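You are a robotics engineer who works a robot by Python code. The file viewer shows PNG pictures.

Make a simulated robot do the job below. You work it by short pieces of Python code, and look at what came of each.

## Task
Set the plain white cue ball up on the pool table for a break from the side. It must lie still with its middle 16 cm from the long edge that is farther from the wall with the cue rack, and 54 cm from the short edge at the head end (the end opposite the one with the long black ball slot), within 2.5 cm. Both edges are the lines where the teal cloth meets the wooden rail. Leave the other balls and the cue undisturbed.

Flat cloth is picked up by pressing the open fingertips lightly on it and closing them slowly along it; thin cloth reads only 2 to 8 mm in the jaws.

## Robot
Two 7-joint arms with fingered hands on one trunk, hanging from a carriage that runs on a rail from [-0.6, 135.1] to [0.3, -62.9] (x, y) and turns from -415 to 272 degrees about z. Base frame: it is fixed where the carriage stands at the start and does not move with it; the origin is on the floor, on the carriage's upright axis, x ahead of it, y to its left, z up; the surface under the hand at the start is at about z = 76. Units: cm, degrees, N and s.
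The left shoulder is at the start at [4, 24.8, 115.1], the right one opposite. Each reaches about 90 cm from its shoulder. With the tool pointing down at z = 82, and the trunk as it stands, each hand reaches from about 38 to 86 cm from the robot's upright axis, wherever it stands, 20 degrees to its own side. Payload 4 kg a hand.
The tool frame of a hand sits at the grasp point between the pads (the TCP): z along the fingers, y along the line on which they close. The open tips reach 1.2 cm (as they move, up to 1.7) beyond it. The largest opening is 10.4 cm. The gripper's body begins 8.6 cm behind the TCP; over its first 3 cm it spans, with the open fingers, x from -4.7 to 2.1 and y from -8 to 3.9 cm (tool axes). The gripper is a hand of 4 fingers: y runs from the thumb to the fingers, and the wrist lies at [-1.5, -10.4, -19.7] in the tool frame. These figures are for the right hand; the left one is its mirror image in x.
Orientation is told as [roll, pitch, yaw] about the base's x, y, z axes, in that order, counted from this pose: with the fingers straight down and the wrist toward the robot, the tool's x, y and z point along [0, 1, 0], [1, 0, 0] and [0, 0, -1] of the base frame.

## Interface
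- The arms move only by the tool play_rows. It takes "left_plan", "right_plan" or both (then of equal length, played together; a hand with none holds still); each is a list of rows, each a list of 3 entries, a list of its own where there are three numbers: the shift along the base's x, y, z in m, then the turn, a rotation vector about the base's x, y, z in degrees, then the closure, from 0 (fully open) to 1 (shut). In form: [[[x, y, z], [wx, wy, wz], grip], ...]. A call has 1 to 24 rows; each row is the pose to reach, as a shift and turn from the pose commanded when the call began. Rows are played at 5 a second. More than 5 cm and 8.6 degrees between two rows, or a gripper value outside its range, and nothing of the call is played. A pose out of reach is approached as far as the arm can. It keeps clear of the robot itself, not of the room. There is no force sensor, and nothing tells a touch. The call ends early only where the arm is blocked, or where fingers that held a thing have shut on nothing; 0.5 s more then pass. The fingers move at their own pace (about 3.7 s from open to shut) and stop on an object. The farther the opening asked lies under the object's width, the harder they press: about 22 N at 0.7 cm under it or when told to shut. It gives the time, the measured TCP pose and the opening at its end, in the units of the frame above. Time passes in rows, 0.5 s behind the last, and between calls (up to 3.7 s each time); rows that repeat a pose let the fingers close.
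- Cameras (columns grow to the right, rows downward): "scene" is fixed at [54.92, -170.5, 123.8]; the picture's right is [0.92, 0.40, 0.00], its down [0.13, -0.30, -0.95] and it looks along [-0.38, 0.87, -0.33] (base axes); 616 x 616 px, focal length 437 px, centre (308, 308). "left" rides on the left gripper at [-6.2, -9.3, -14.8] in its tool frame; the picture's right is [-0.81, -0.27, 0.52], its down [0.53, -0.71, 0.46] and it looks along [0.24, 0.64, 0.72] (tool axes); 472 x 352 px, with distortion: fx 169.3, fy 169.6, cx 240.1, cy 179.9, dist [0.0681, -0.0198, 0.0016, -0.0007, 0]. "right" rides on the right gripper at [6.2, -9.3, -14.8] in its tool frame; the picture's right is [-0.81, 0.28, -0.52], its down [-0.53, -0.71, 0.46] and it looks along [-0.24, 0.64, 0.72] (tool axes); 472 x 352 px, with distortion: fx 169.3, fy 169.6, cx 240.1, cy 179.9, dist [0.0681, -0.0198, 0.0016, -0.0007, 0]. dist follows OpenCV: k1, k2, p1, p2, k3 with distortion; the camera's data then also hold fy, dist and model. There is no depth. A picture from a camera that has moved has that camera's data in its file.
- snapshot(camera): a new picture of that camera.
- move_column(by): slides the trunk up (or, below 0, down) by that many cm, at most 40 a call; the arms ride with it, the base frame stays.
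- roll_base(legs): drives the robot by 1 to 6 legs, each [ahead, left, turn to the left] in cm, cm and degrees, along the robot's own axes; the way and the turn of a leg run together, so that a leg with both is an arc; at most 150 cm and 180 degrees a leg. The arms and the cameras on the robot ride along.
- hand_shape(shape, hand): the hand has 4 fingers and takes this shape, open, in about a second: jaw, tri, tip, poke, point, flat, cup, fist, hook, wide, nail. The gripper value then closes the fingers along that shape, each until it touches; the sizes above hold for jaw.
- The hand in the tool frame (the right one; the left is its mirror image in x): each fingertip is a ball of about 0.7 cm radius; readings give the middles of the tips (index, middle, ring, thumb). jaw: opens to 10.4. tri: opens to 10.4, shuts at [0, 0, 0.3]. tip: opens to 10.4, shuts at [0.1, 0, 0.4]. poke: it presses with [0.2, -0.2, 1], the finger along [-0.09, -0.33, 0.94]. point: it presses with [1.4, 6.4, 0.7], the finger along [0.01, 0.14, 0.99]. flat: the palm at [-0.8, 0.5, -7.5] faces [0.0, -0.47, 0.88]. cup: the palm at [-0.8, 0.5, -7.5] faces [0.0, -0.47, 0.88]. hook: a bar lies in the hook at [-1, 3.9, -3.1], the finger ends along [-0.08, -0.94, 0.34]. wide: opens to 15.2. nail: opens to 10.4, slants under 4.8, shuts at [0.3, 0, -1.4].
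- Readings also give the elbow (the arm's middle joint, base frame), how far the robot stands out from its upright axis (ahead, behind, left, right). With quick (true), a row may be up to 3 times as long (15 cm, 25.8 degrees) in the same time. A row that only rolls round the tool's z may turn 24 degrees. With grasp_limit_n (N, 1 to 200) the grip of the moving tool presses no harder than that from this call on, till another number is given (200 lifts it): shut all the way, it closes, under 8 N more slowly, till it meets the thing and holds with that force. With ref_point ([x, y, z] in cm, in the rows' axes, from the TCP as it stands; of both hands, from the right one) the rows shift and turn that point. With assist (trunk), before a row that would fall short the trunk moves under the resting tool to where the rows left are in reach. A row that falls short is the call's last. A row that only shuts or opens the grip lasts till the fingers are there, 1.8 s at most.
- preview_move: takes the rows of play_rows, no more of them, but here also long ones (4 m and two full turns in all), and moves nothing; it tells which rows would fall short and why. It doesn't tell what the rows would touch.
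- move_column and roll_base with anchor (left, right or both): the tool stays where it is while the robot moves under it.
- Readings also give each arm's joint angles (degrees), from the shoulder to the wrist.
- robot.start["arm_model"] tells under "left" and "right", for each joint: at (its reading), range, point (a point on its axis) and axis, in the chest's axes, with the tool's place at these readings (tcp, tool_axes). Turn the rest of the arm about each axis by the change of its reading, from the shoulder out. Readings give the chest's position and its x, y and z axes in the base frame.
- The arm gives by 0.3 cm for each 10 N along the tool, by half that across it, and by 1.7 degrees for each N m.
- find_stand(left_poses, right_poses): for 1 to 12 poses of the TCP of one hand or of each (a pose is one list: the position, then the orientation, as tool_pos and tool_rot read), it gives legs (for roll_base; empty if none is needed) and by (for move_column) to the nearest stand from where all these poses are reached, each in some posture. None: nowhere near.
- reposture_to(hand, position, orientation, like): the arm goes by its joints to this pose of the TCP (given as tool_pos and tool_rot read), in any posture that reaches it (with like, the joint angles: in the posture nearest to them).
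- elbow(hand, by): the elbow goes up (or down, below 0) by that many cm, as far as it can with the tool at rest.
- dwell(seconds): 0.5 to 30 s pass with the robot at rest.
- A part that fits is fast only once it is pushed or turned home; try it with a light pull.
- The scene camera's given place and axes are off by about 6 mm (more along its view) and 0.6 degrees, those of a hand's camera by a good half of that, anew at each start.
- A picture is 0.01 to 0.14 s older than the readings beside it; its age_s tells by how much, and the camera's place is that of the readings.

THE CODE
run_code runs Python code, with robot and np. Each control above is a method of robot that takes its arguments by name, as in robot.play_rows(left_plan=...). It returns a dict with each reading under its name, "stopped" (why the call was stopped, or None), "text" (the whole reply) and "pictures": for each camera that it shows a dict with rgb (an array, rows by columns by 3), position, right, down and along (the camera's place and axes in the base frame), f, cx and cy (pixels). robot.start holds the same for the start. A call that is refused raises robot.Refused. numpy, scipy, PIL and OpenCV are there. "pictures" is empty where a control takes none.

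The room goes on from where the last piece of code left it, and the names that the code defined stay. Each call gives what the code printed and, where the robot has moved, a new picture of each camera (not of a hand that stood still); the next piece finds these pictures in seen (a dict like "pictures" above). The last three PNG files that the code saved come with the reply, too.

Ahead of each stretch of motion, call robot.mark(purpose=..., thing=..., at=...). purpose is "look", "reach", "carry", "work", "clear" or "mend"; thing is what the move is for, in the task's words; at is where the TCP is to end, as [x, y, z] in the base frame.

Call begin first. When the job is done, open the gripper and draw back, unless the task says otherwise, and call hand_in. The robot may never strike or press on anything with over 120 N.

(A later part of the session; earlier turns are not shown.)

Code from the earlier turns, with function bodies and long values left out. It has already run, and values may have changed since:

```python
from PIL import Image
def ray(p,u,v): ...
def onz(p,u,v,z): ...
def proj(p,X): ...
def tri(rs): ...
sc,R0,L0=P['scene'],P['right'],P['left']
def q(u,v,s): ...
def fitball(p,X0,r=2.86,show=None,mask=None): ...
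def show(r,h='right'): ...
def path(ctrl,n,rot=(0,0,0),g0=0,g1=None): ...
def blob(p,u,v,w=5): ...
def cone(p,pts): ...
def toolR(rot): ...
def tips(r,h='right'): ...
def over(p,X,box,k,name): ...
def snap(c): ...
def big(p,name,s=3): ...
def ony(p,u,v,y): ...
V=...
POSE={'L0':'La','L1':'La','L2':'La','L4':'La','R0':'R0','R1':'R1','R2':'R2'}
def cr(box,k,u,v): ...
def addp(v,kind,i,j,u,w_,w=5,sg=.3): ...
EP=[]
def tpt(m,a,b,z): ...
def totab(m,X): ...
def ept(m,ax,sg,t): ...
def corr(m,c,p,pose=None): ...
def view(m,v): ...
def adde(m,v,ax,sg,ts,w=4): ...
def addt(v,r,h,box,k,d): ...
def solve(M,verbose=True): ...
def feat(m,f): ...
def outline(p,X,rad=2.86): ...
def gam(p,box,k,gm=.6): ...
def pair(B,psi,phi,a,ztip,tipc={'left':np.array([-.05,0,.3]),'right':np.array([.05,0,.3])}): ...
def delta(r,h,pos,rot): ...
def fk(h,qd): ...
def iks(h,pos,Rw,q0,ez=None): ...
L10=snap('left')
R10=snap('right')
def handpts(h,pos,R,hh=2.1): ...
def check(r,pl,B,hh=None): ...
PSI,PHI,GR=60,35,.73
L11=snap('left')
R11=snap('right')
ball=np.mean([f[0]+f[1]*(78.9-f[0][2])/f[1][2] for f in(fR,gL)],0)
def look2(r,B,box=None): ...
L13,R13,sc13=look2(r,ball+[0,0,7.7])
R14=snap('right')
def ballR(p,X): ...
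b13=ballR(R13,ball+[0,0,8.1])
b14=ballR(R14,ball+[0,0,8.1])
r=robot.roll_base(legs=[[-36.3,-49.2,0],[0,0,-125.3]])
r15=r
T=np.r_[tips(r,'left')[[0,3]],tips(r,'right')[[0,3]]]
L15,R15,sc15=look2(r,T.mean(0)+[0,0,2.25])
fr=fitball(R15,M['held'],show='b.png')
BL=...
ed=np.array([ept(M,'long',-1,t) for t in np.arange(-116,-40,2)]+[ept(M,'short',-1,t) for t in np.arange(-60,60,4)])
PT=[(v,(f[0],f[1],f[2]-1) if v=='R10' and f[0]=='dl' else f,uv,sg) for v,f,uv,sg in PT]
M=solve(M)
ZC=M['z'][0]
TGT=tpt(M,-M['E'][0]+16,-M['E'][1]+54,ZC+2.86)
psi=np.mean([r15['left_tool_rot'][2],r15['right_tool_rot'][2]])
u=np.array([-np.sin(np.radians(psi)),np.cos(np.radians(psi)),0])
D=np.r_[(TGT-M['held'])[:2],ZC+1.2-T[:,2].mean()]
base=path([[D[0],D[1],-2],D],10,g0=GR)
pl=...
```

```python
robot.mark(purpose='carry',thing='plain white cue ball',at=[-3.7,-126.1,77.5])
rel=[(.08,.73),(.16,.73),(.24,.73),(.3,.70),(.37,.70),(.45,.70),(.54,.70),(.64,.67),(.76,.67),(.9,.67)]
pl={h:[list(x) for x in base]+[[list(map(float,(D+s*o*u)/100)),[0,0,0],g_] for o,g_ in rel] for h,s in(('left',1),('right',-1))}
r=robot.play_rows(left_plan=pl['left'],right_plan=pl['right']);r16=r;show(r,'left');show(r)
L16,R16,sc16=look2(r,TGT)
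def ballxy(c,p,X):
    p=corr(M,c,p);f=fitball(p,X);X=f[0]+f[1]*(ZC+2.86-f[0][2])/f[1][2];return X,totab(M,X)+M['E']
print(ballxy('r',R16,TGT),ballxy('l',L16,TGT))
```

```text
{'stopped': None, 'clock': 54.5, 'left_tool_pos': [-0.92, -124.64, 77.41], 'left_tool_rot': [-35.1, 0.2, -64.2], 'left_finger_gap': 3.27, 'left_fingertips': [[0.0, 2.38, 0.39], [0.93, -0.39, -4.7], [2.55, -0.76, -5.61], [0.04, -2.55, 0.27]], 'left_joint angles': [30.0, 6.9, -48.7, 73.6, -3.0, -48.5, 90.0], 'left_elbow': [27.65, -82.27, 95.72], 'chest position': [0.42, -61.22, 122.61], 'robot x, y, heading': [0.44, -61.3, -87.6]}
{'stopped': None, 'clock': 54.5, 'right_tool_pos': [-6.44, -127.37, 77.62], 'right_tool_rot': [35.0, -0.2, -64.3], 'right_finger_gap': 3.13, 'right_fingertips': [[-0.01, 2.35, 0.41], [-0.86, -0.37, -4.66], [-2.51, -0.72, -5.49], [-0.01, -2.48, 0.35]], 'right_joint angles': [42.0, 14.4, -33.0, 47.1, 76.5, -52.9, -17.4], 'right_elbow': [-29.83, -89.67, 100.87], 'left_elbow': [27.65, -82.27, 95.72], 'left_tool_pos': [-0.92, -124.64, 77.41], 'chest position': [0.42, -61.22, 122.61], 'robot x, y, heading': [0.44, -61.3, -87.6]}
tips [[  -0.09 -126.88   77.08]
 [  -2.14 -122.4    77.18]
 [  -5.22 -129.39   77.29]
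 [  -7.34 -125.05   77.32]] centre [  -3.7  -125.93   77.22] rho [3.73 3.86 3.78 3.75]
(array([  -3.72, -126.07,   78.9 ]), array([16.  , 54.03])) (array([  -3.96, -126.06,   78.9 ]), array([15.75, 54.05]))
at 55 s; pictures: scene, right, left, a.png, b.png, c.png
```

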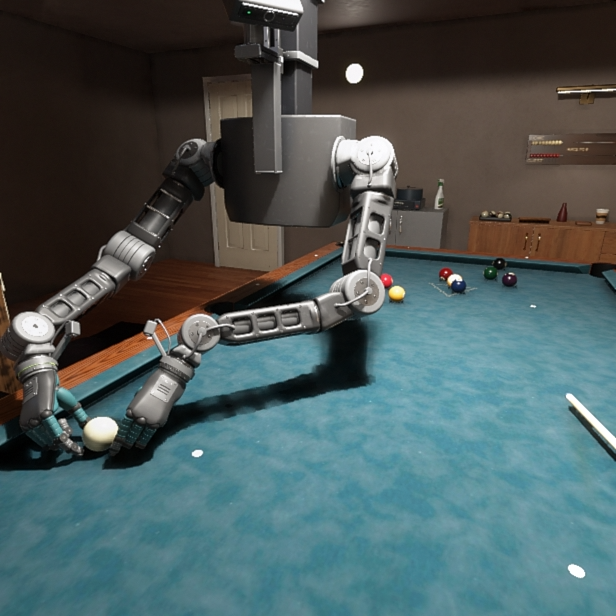

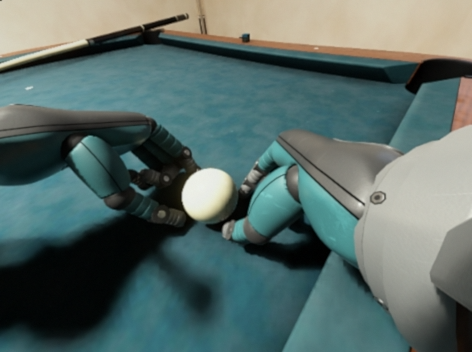

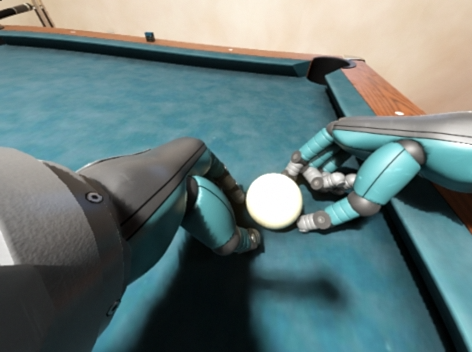

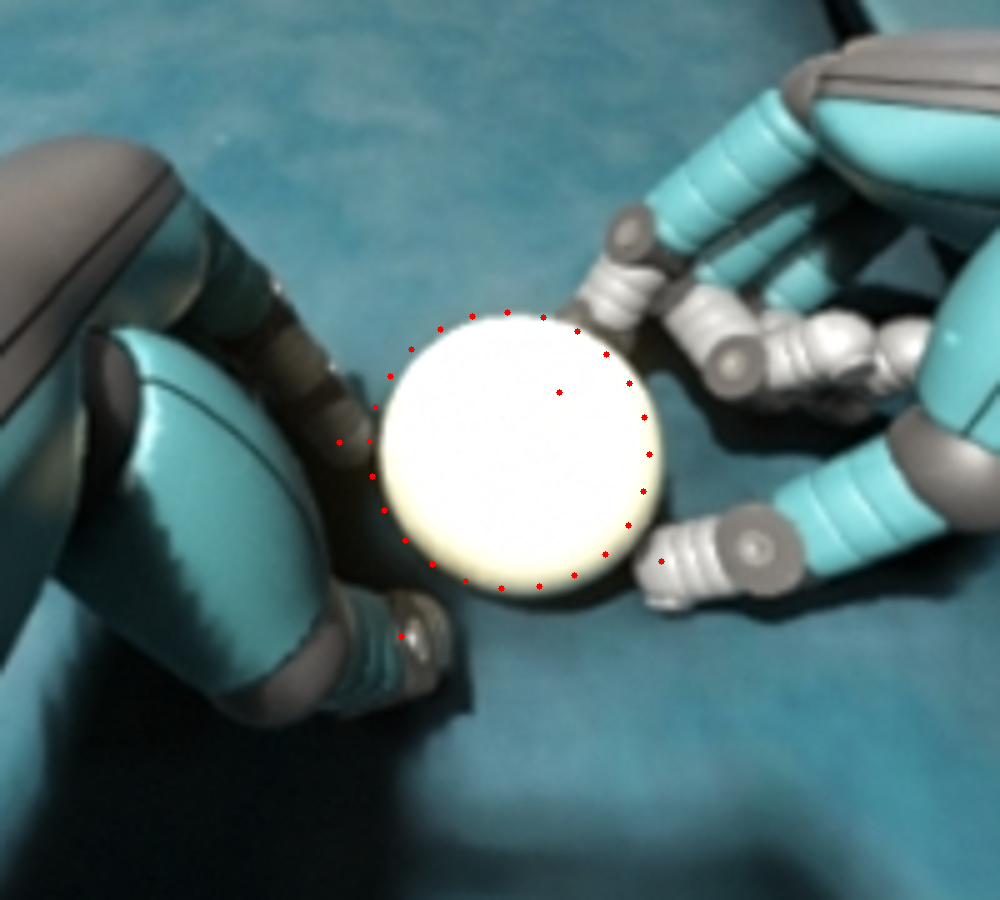

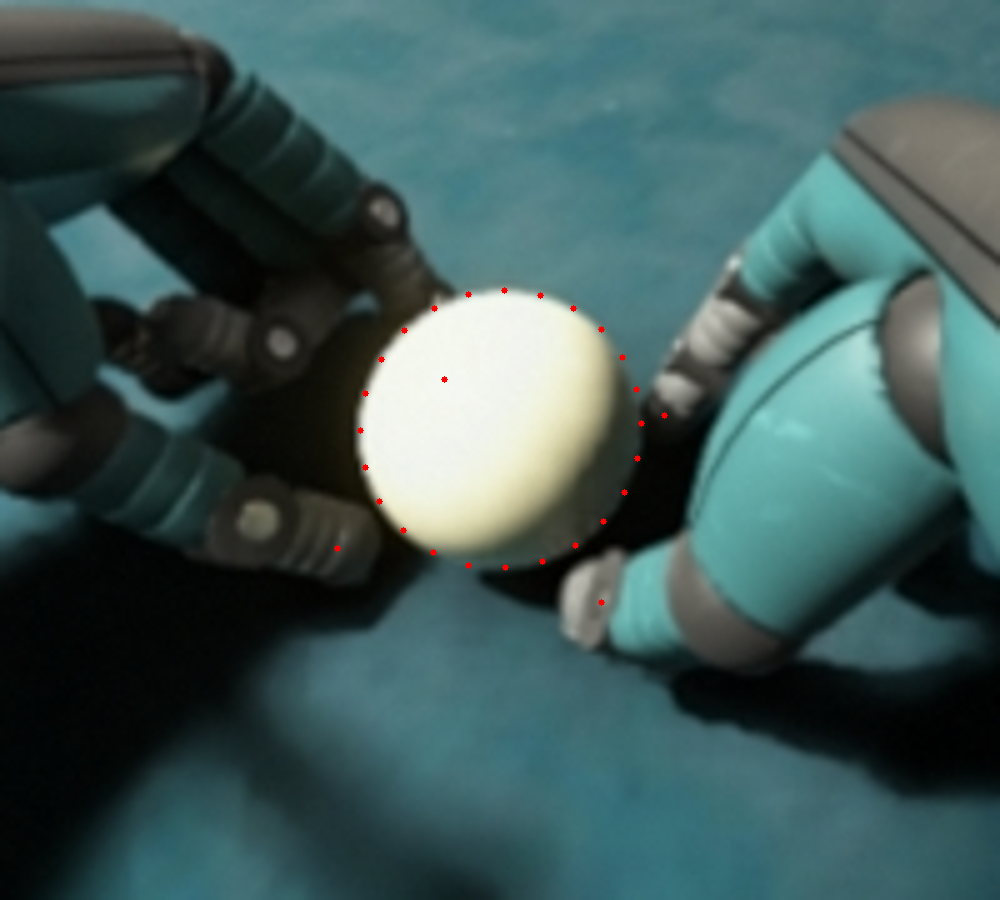

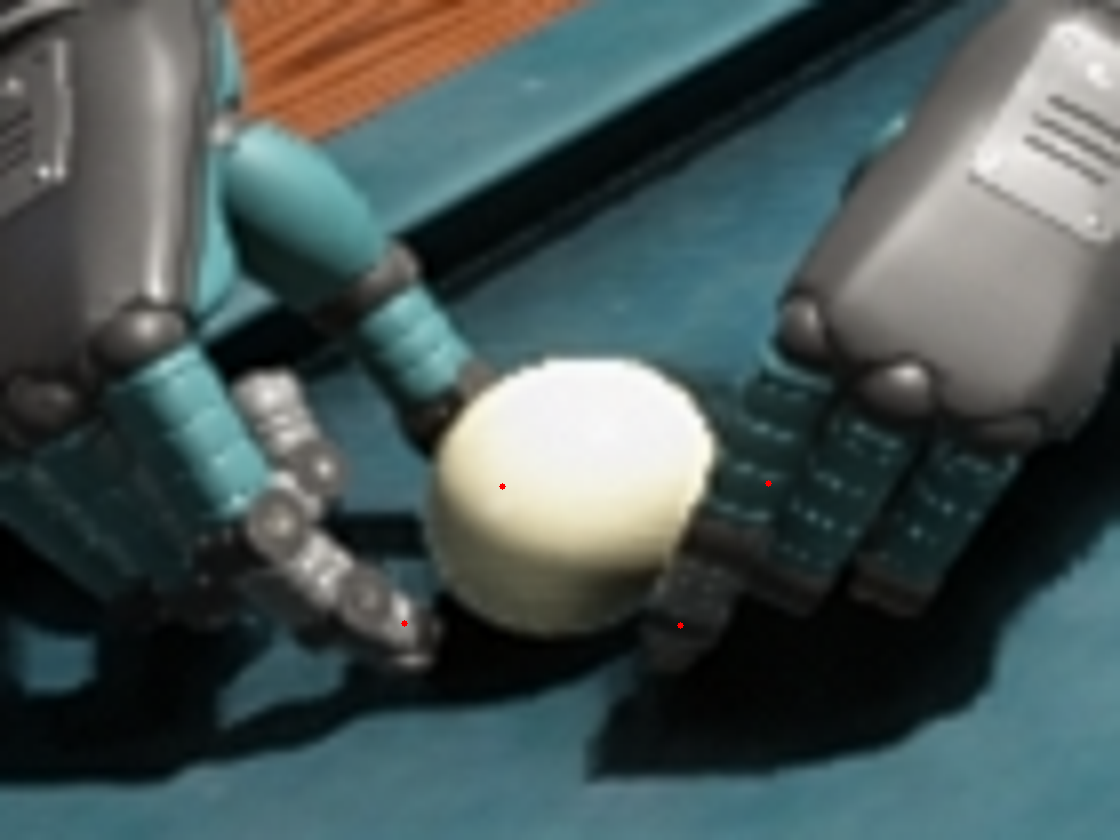

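```python
X,e=ballxy('r',snap('right'),TGT);print(X,e)
assert np.linalg.norm(X-TGT)<.45
pl={}
for h,s,end in(('left',1,[7,6,18]),('right',-1,[-2.5,3,18])):
    pl[h]=path([s*2.6*u+[0,0,3],s*3*u+[0,0,9],end],15)
    for k,row in enumerate(pl[h]):row[2]=max(0.,.67-.052*(k+1))
check(r16,pl,{'cue':X},hh=2.4)
pv=robot.preview_move(left_plan=pl['left'],right_plan=pl['right'])['text'];print(pv[:60]);assert pv.startswith('every row')
robot.mark(purpose='clear',thing='plain white cue ball',at=[-8.9,-124.4,95.6])
r=robot.play_rows(left_plan=pl['left'],right_plan=pl['right']);r17=r;show(r,'left');show(r)
L17,R17,sc17=snap('left'),snap('right'),snap('scene')
```

```text
[  -3.72 -126.07   78.9 ] [15.99 54.03]
0 {'cue': 0.4, 'rail': 2.0, 'cloth': 0.5, 'hands': 4.4}
1 {'cue': 0.5, 'rail': 2.3, 'cloth': 1.0, 'hands': 5.2}
2 {'cue': 0.9, 'rail': 2.5, 'cloth': 1.9, 'hands': 6.2}
3 {'cue': 1.5, 'rail': 2.9, 'cloth': 3.2, 'hands': 7.4}
4 {'cue': 2.3, 'rail': 3.6, 'cloth': 4.8, 'hands': 8.4}
5 {'cue': 3.5, 'rail': 4.9, 'cloth': 6.6, 'hands': 9.4}
6 {'cue': 4.8, 'rail': 6.6, 'cloth': 8.5, 'hands': 10.2}
7 {'cue': 6.3, 'rail': 8.0, 'cloth': 10.5, 'hands': 11.0}
8 {'cue': 7.9, 'rail': 9.5, 'cloth': 12.3, 'hands': 11.7}
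9 {'cue': 9.3, 'rail': 11.1, 'cloth': 14.0, 'hands': 12.3}
10 {'cue': 10.7, 'rail': 12.4, 'cloth': 15.5, 'hands': 12.9}
11 {'cue': 11.8, 'rail': 13.6, 'cloth': 16.7, 'hands': 13.4}
12 {'cue': 12.7, 'rail': 14.5, 'cloth': 17.6, 'hands': 13.8}
13 {'cue': 13.2, 'rail': 15.0, 'cloth': 18.1, 'hands': 14.0}
14 {'cue': 13.4, 'rail': 15.2, 'cloth': 18.3, 'hands': 14.1}
every row is in reach
left fingertips at the last pose, as n
{'stopped': None, 'clock': 58.0, 'left_tool_pos': [6.07, -118.65, 95.59], 'left_tool_rot': [-35.1, 0.2, -64.2], 'left_finger_gap': 10.37, 'left_fingertips': [[-0.02, 5.86, 0.25], [0.93, -0.39, -4.7], [2.55, -0.76, -5.61], [0.02, -5.88, 0.19]], 'left_joint angles': [29.6, 21.6, -40.5, 111.8, 10.9, -76.4, 83.6], 'left_elbow': [36.22, -81.15, 96.87], 'chest position': [0.42, -61.22, 122.57], 'robot x, y, heading': [0.44, -61.3, -87.6]}
{'stopped': None, 'clock': 58.0, 'right_tool_pos': [-9.01, -124.54, 95.33], 'right_tool_rot': [35.0, -0.2, -64.3], 'right_finger_gap': 8.99, 'right_fingertips': [[0.02, 5.85, 0.21], [-0.86, -0.37, -4.66], [-2.51, -0.72, -5.49], [0.05, -5.86, 0.08]], 'right_joint angles': [42.5, 29.2, -31.6, 81.0, 73.6, -66.8, 9.7], 'right_elbow': [-37.75, -88.67, 102.91], 'left_elbow': [36.22, -81.15, 96.87], 'left_tool_pos': [6.07, -118.65, 95.59], 'chest position': [0.42, -61.22, 122.57], 'robot x, y, heading': [0.44, -61.3, -87.6]}
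at 58 s; pictures: scene, right, left
```

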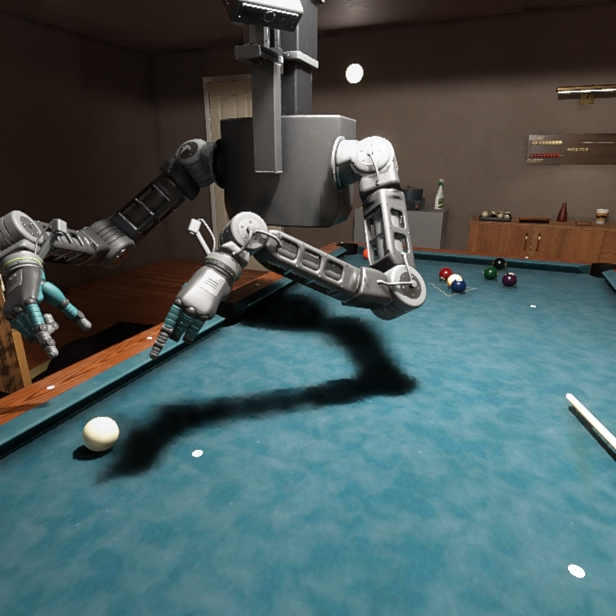

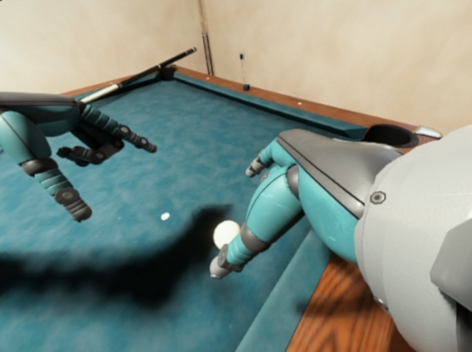

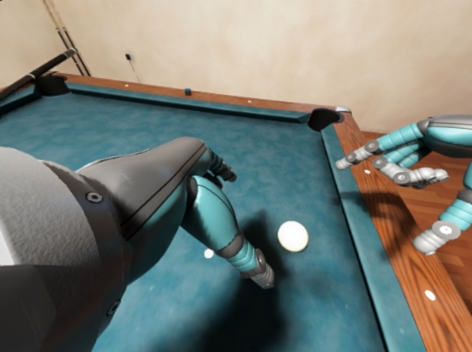

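```python
L18,sc18=snap('left'),snap('scene')
print(ballxy('l',L17,TGT),ballxy('l',L18,TGT))
p=corr(M,'l',L18);over(p,np.r_[ed,outline(p,TGT)],(0,0,472,352),3,'a.png')
p=corr(M,'s',sc18);over(p,outline(p,TGT),(50,390,150,480),7,'b.png')
ims=[np.array(Image.fromarray(p['rgb']).crop((340,240,616,315)).resize((276*5,375),Image.BICUBIC)) for p in (sc,sc16,sc18)]
Image.fromarray(np.vstack(ims)).save('c.png')
print('cue diff',np.abs(sc['rgb'][385:460,555:].astype(float)-sc18['rgb'][385:460,555:]).mean())
```

```text
(array([  -3.79, -126.22,   78.9 ]), array([15.93, 53.88])) (array([  -3.7 , -126.05,   78.9 ]), array([16.02, 54.05]))
cue diff 0.7849908925318761
at 61 s; pictures: a.png, b.png, c.png
```

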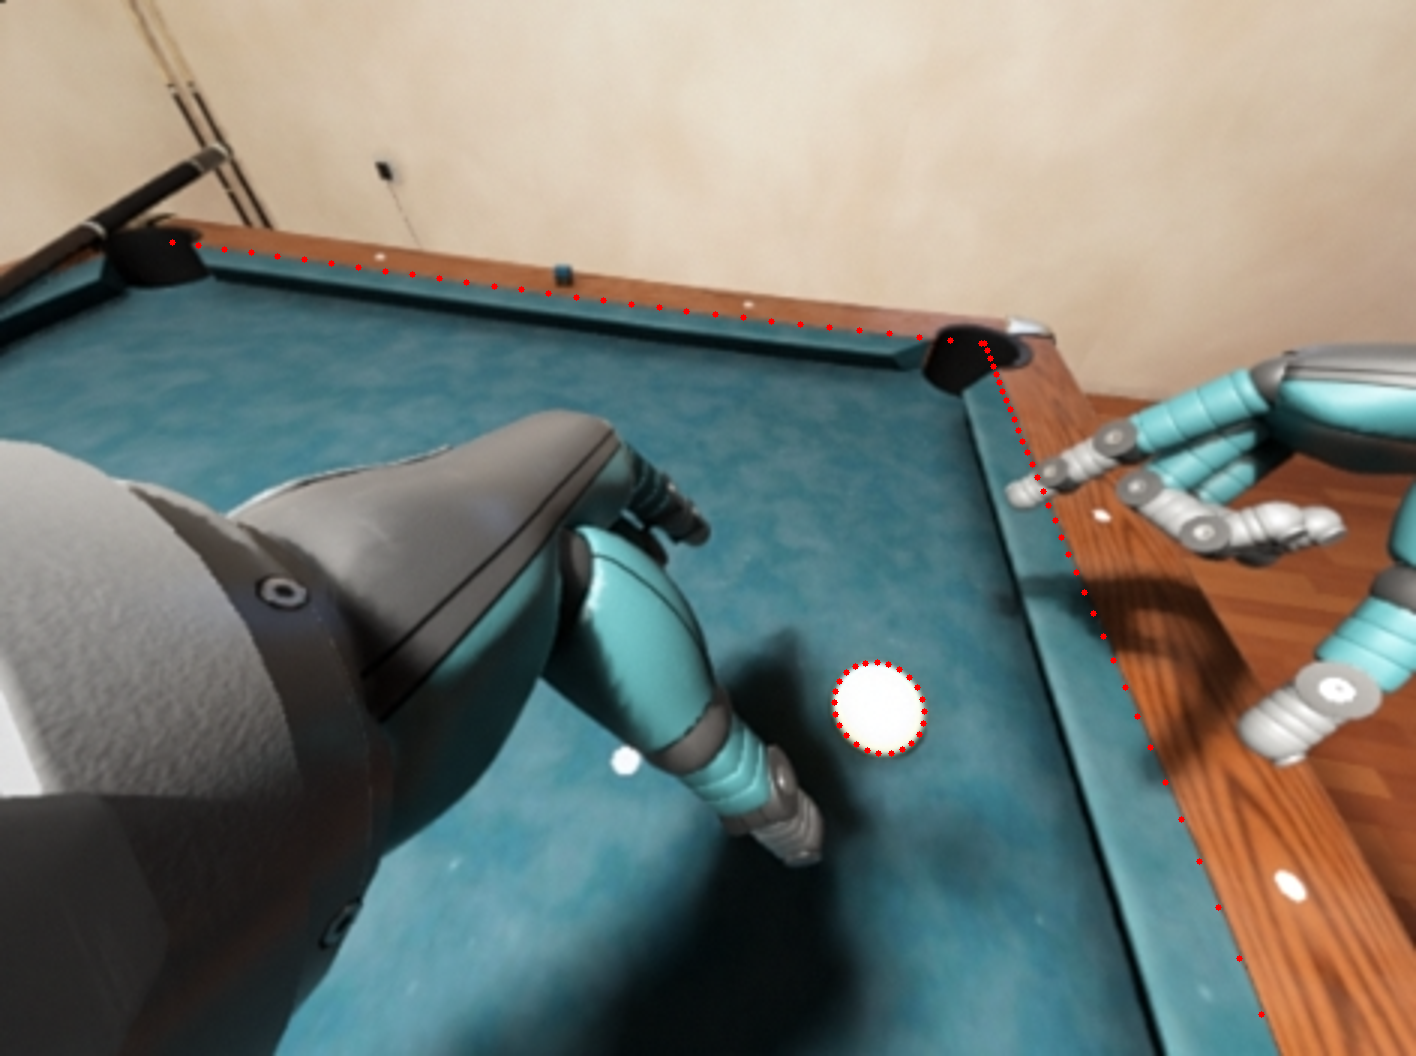

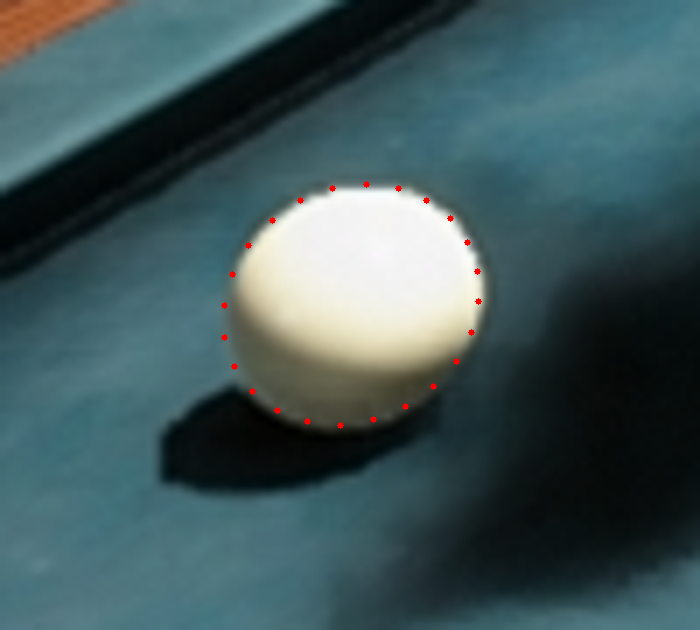

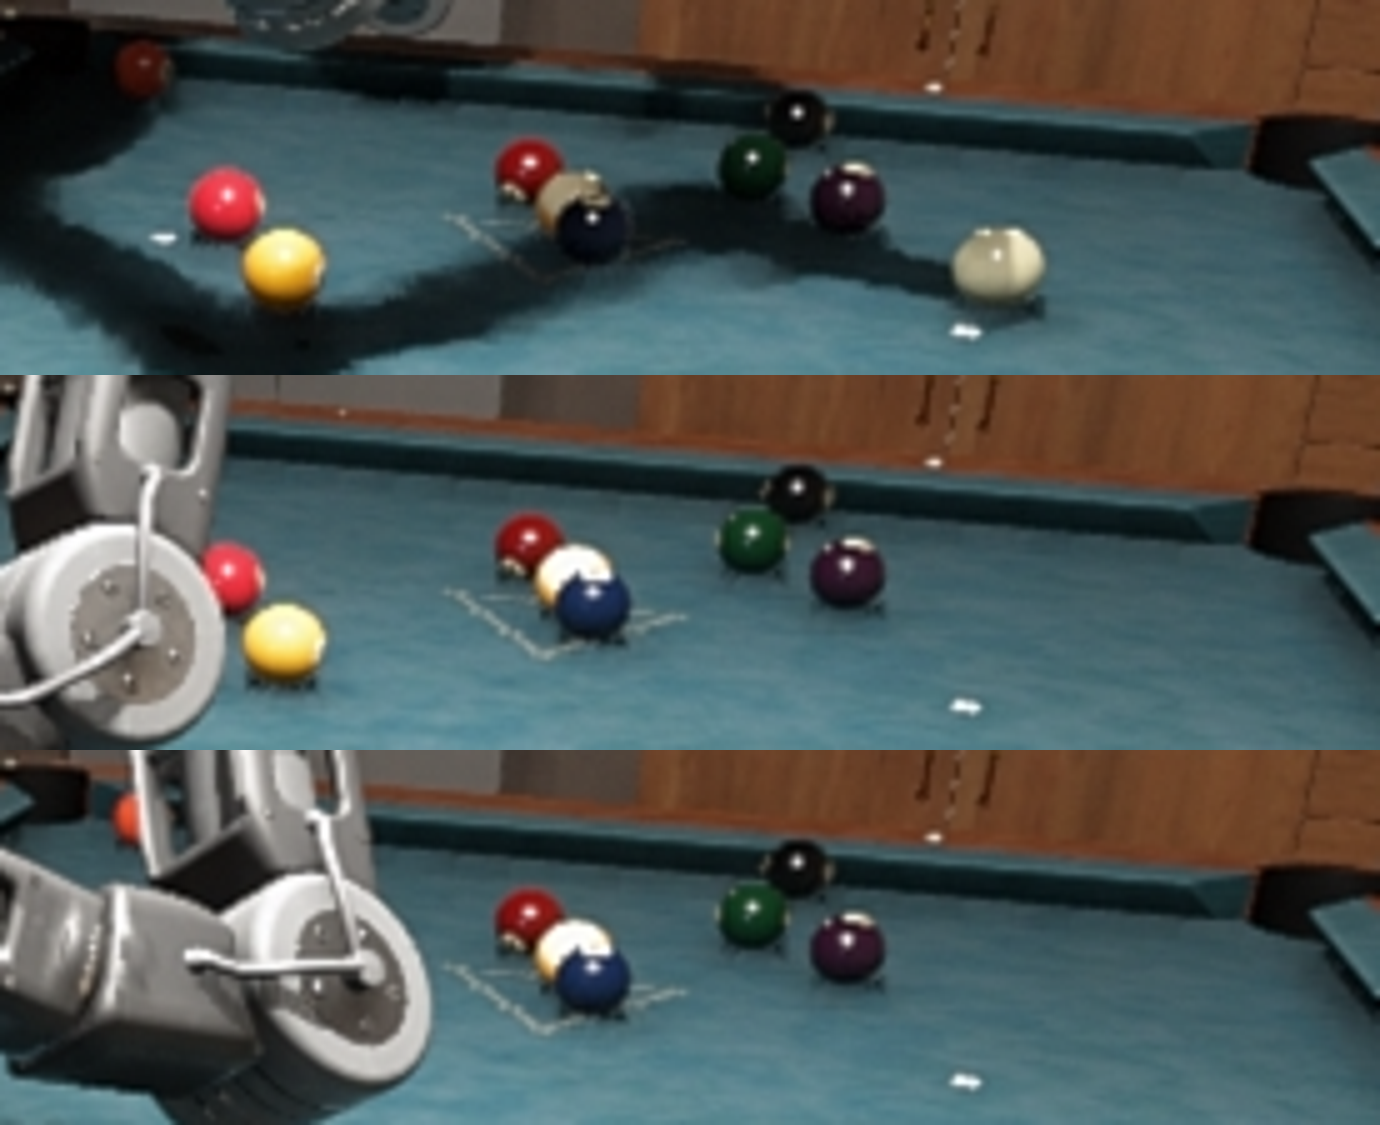

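Request:
hand_in()

```text
Handed in.
```

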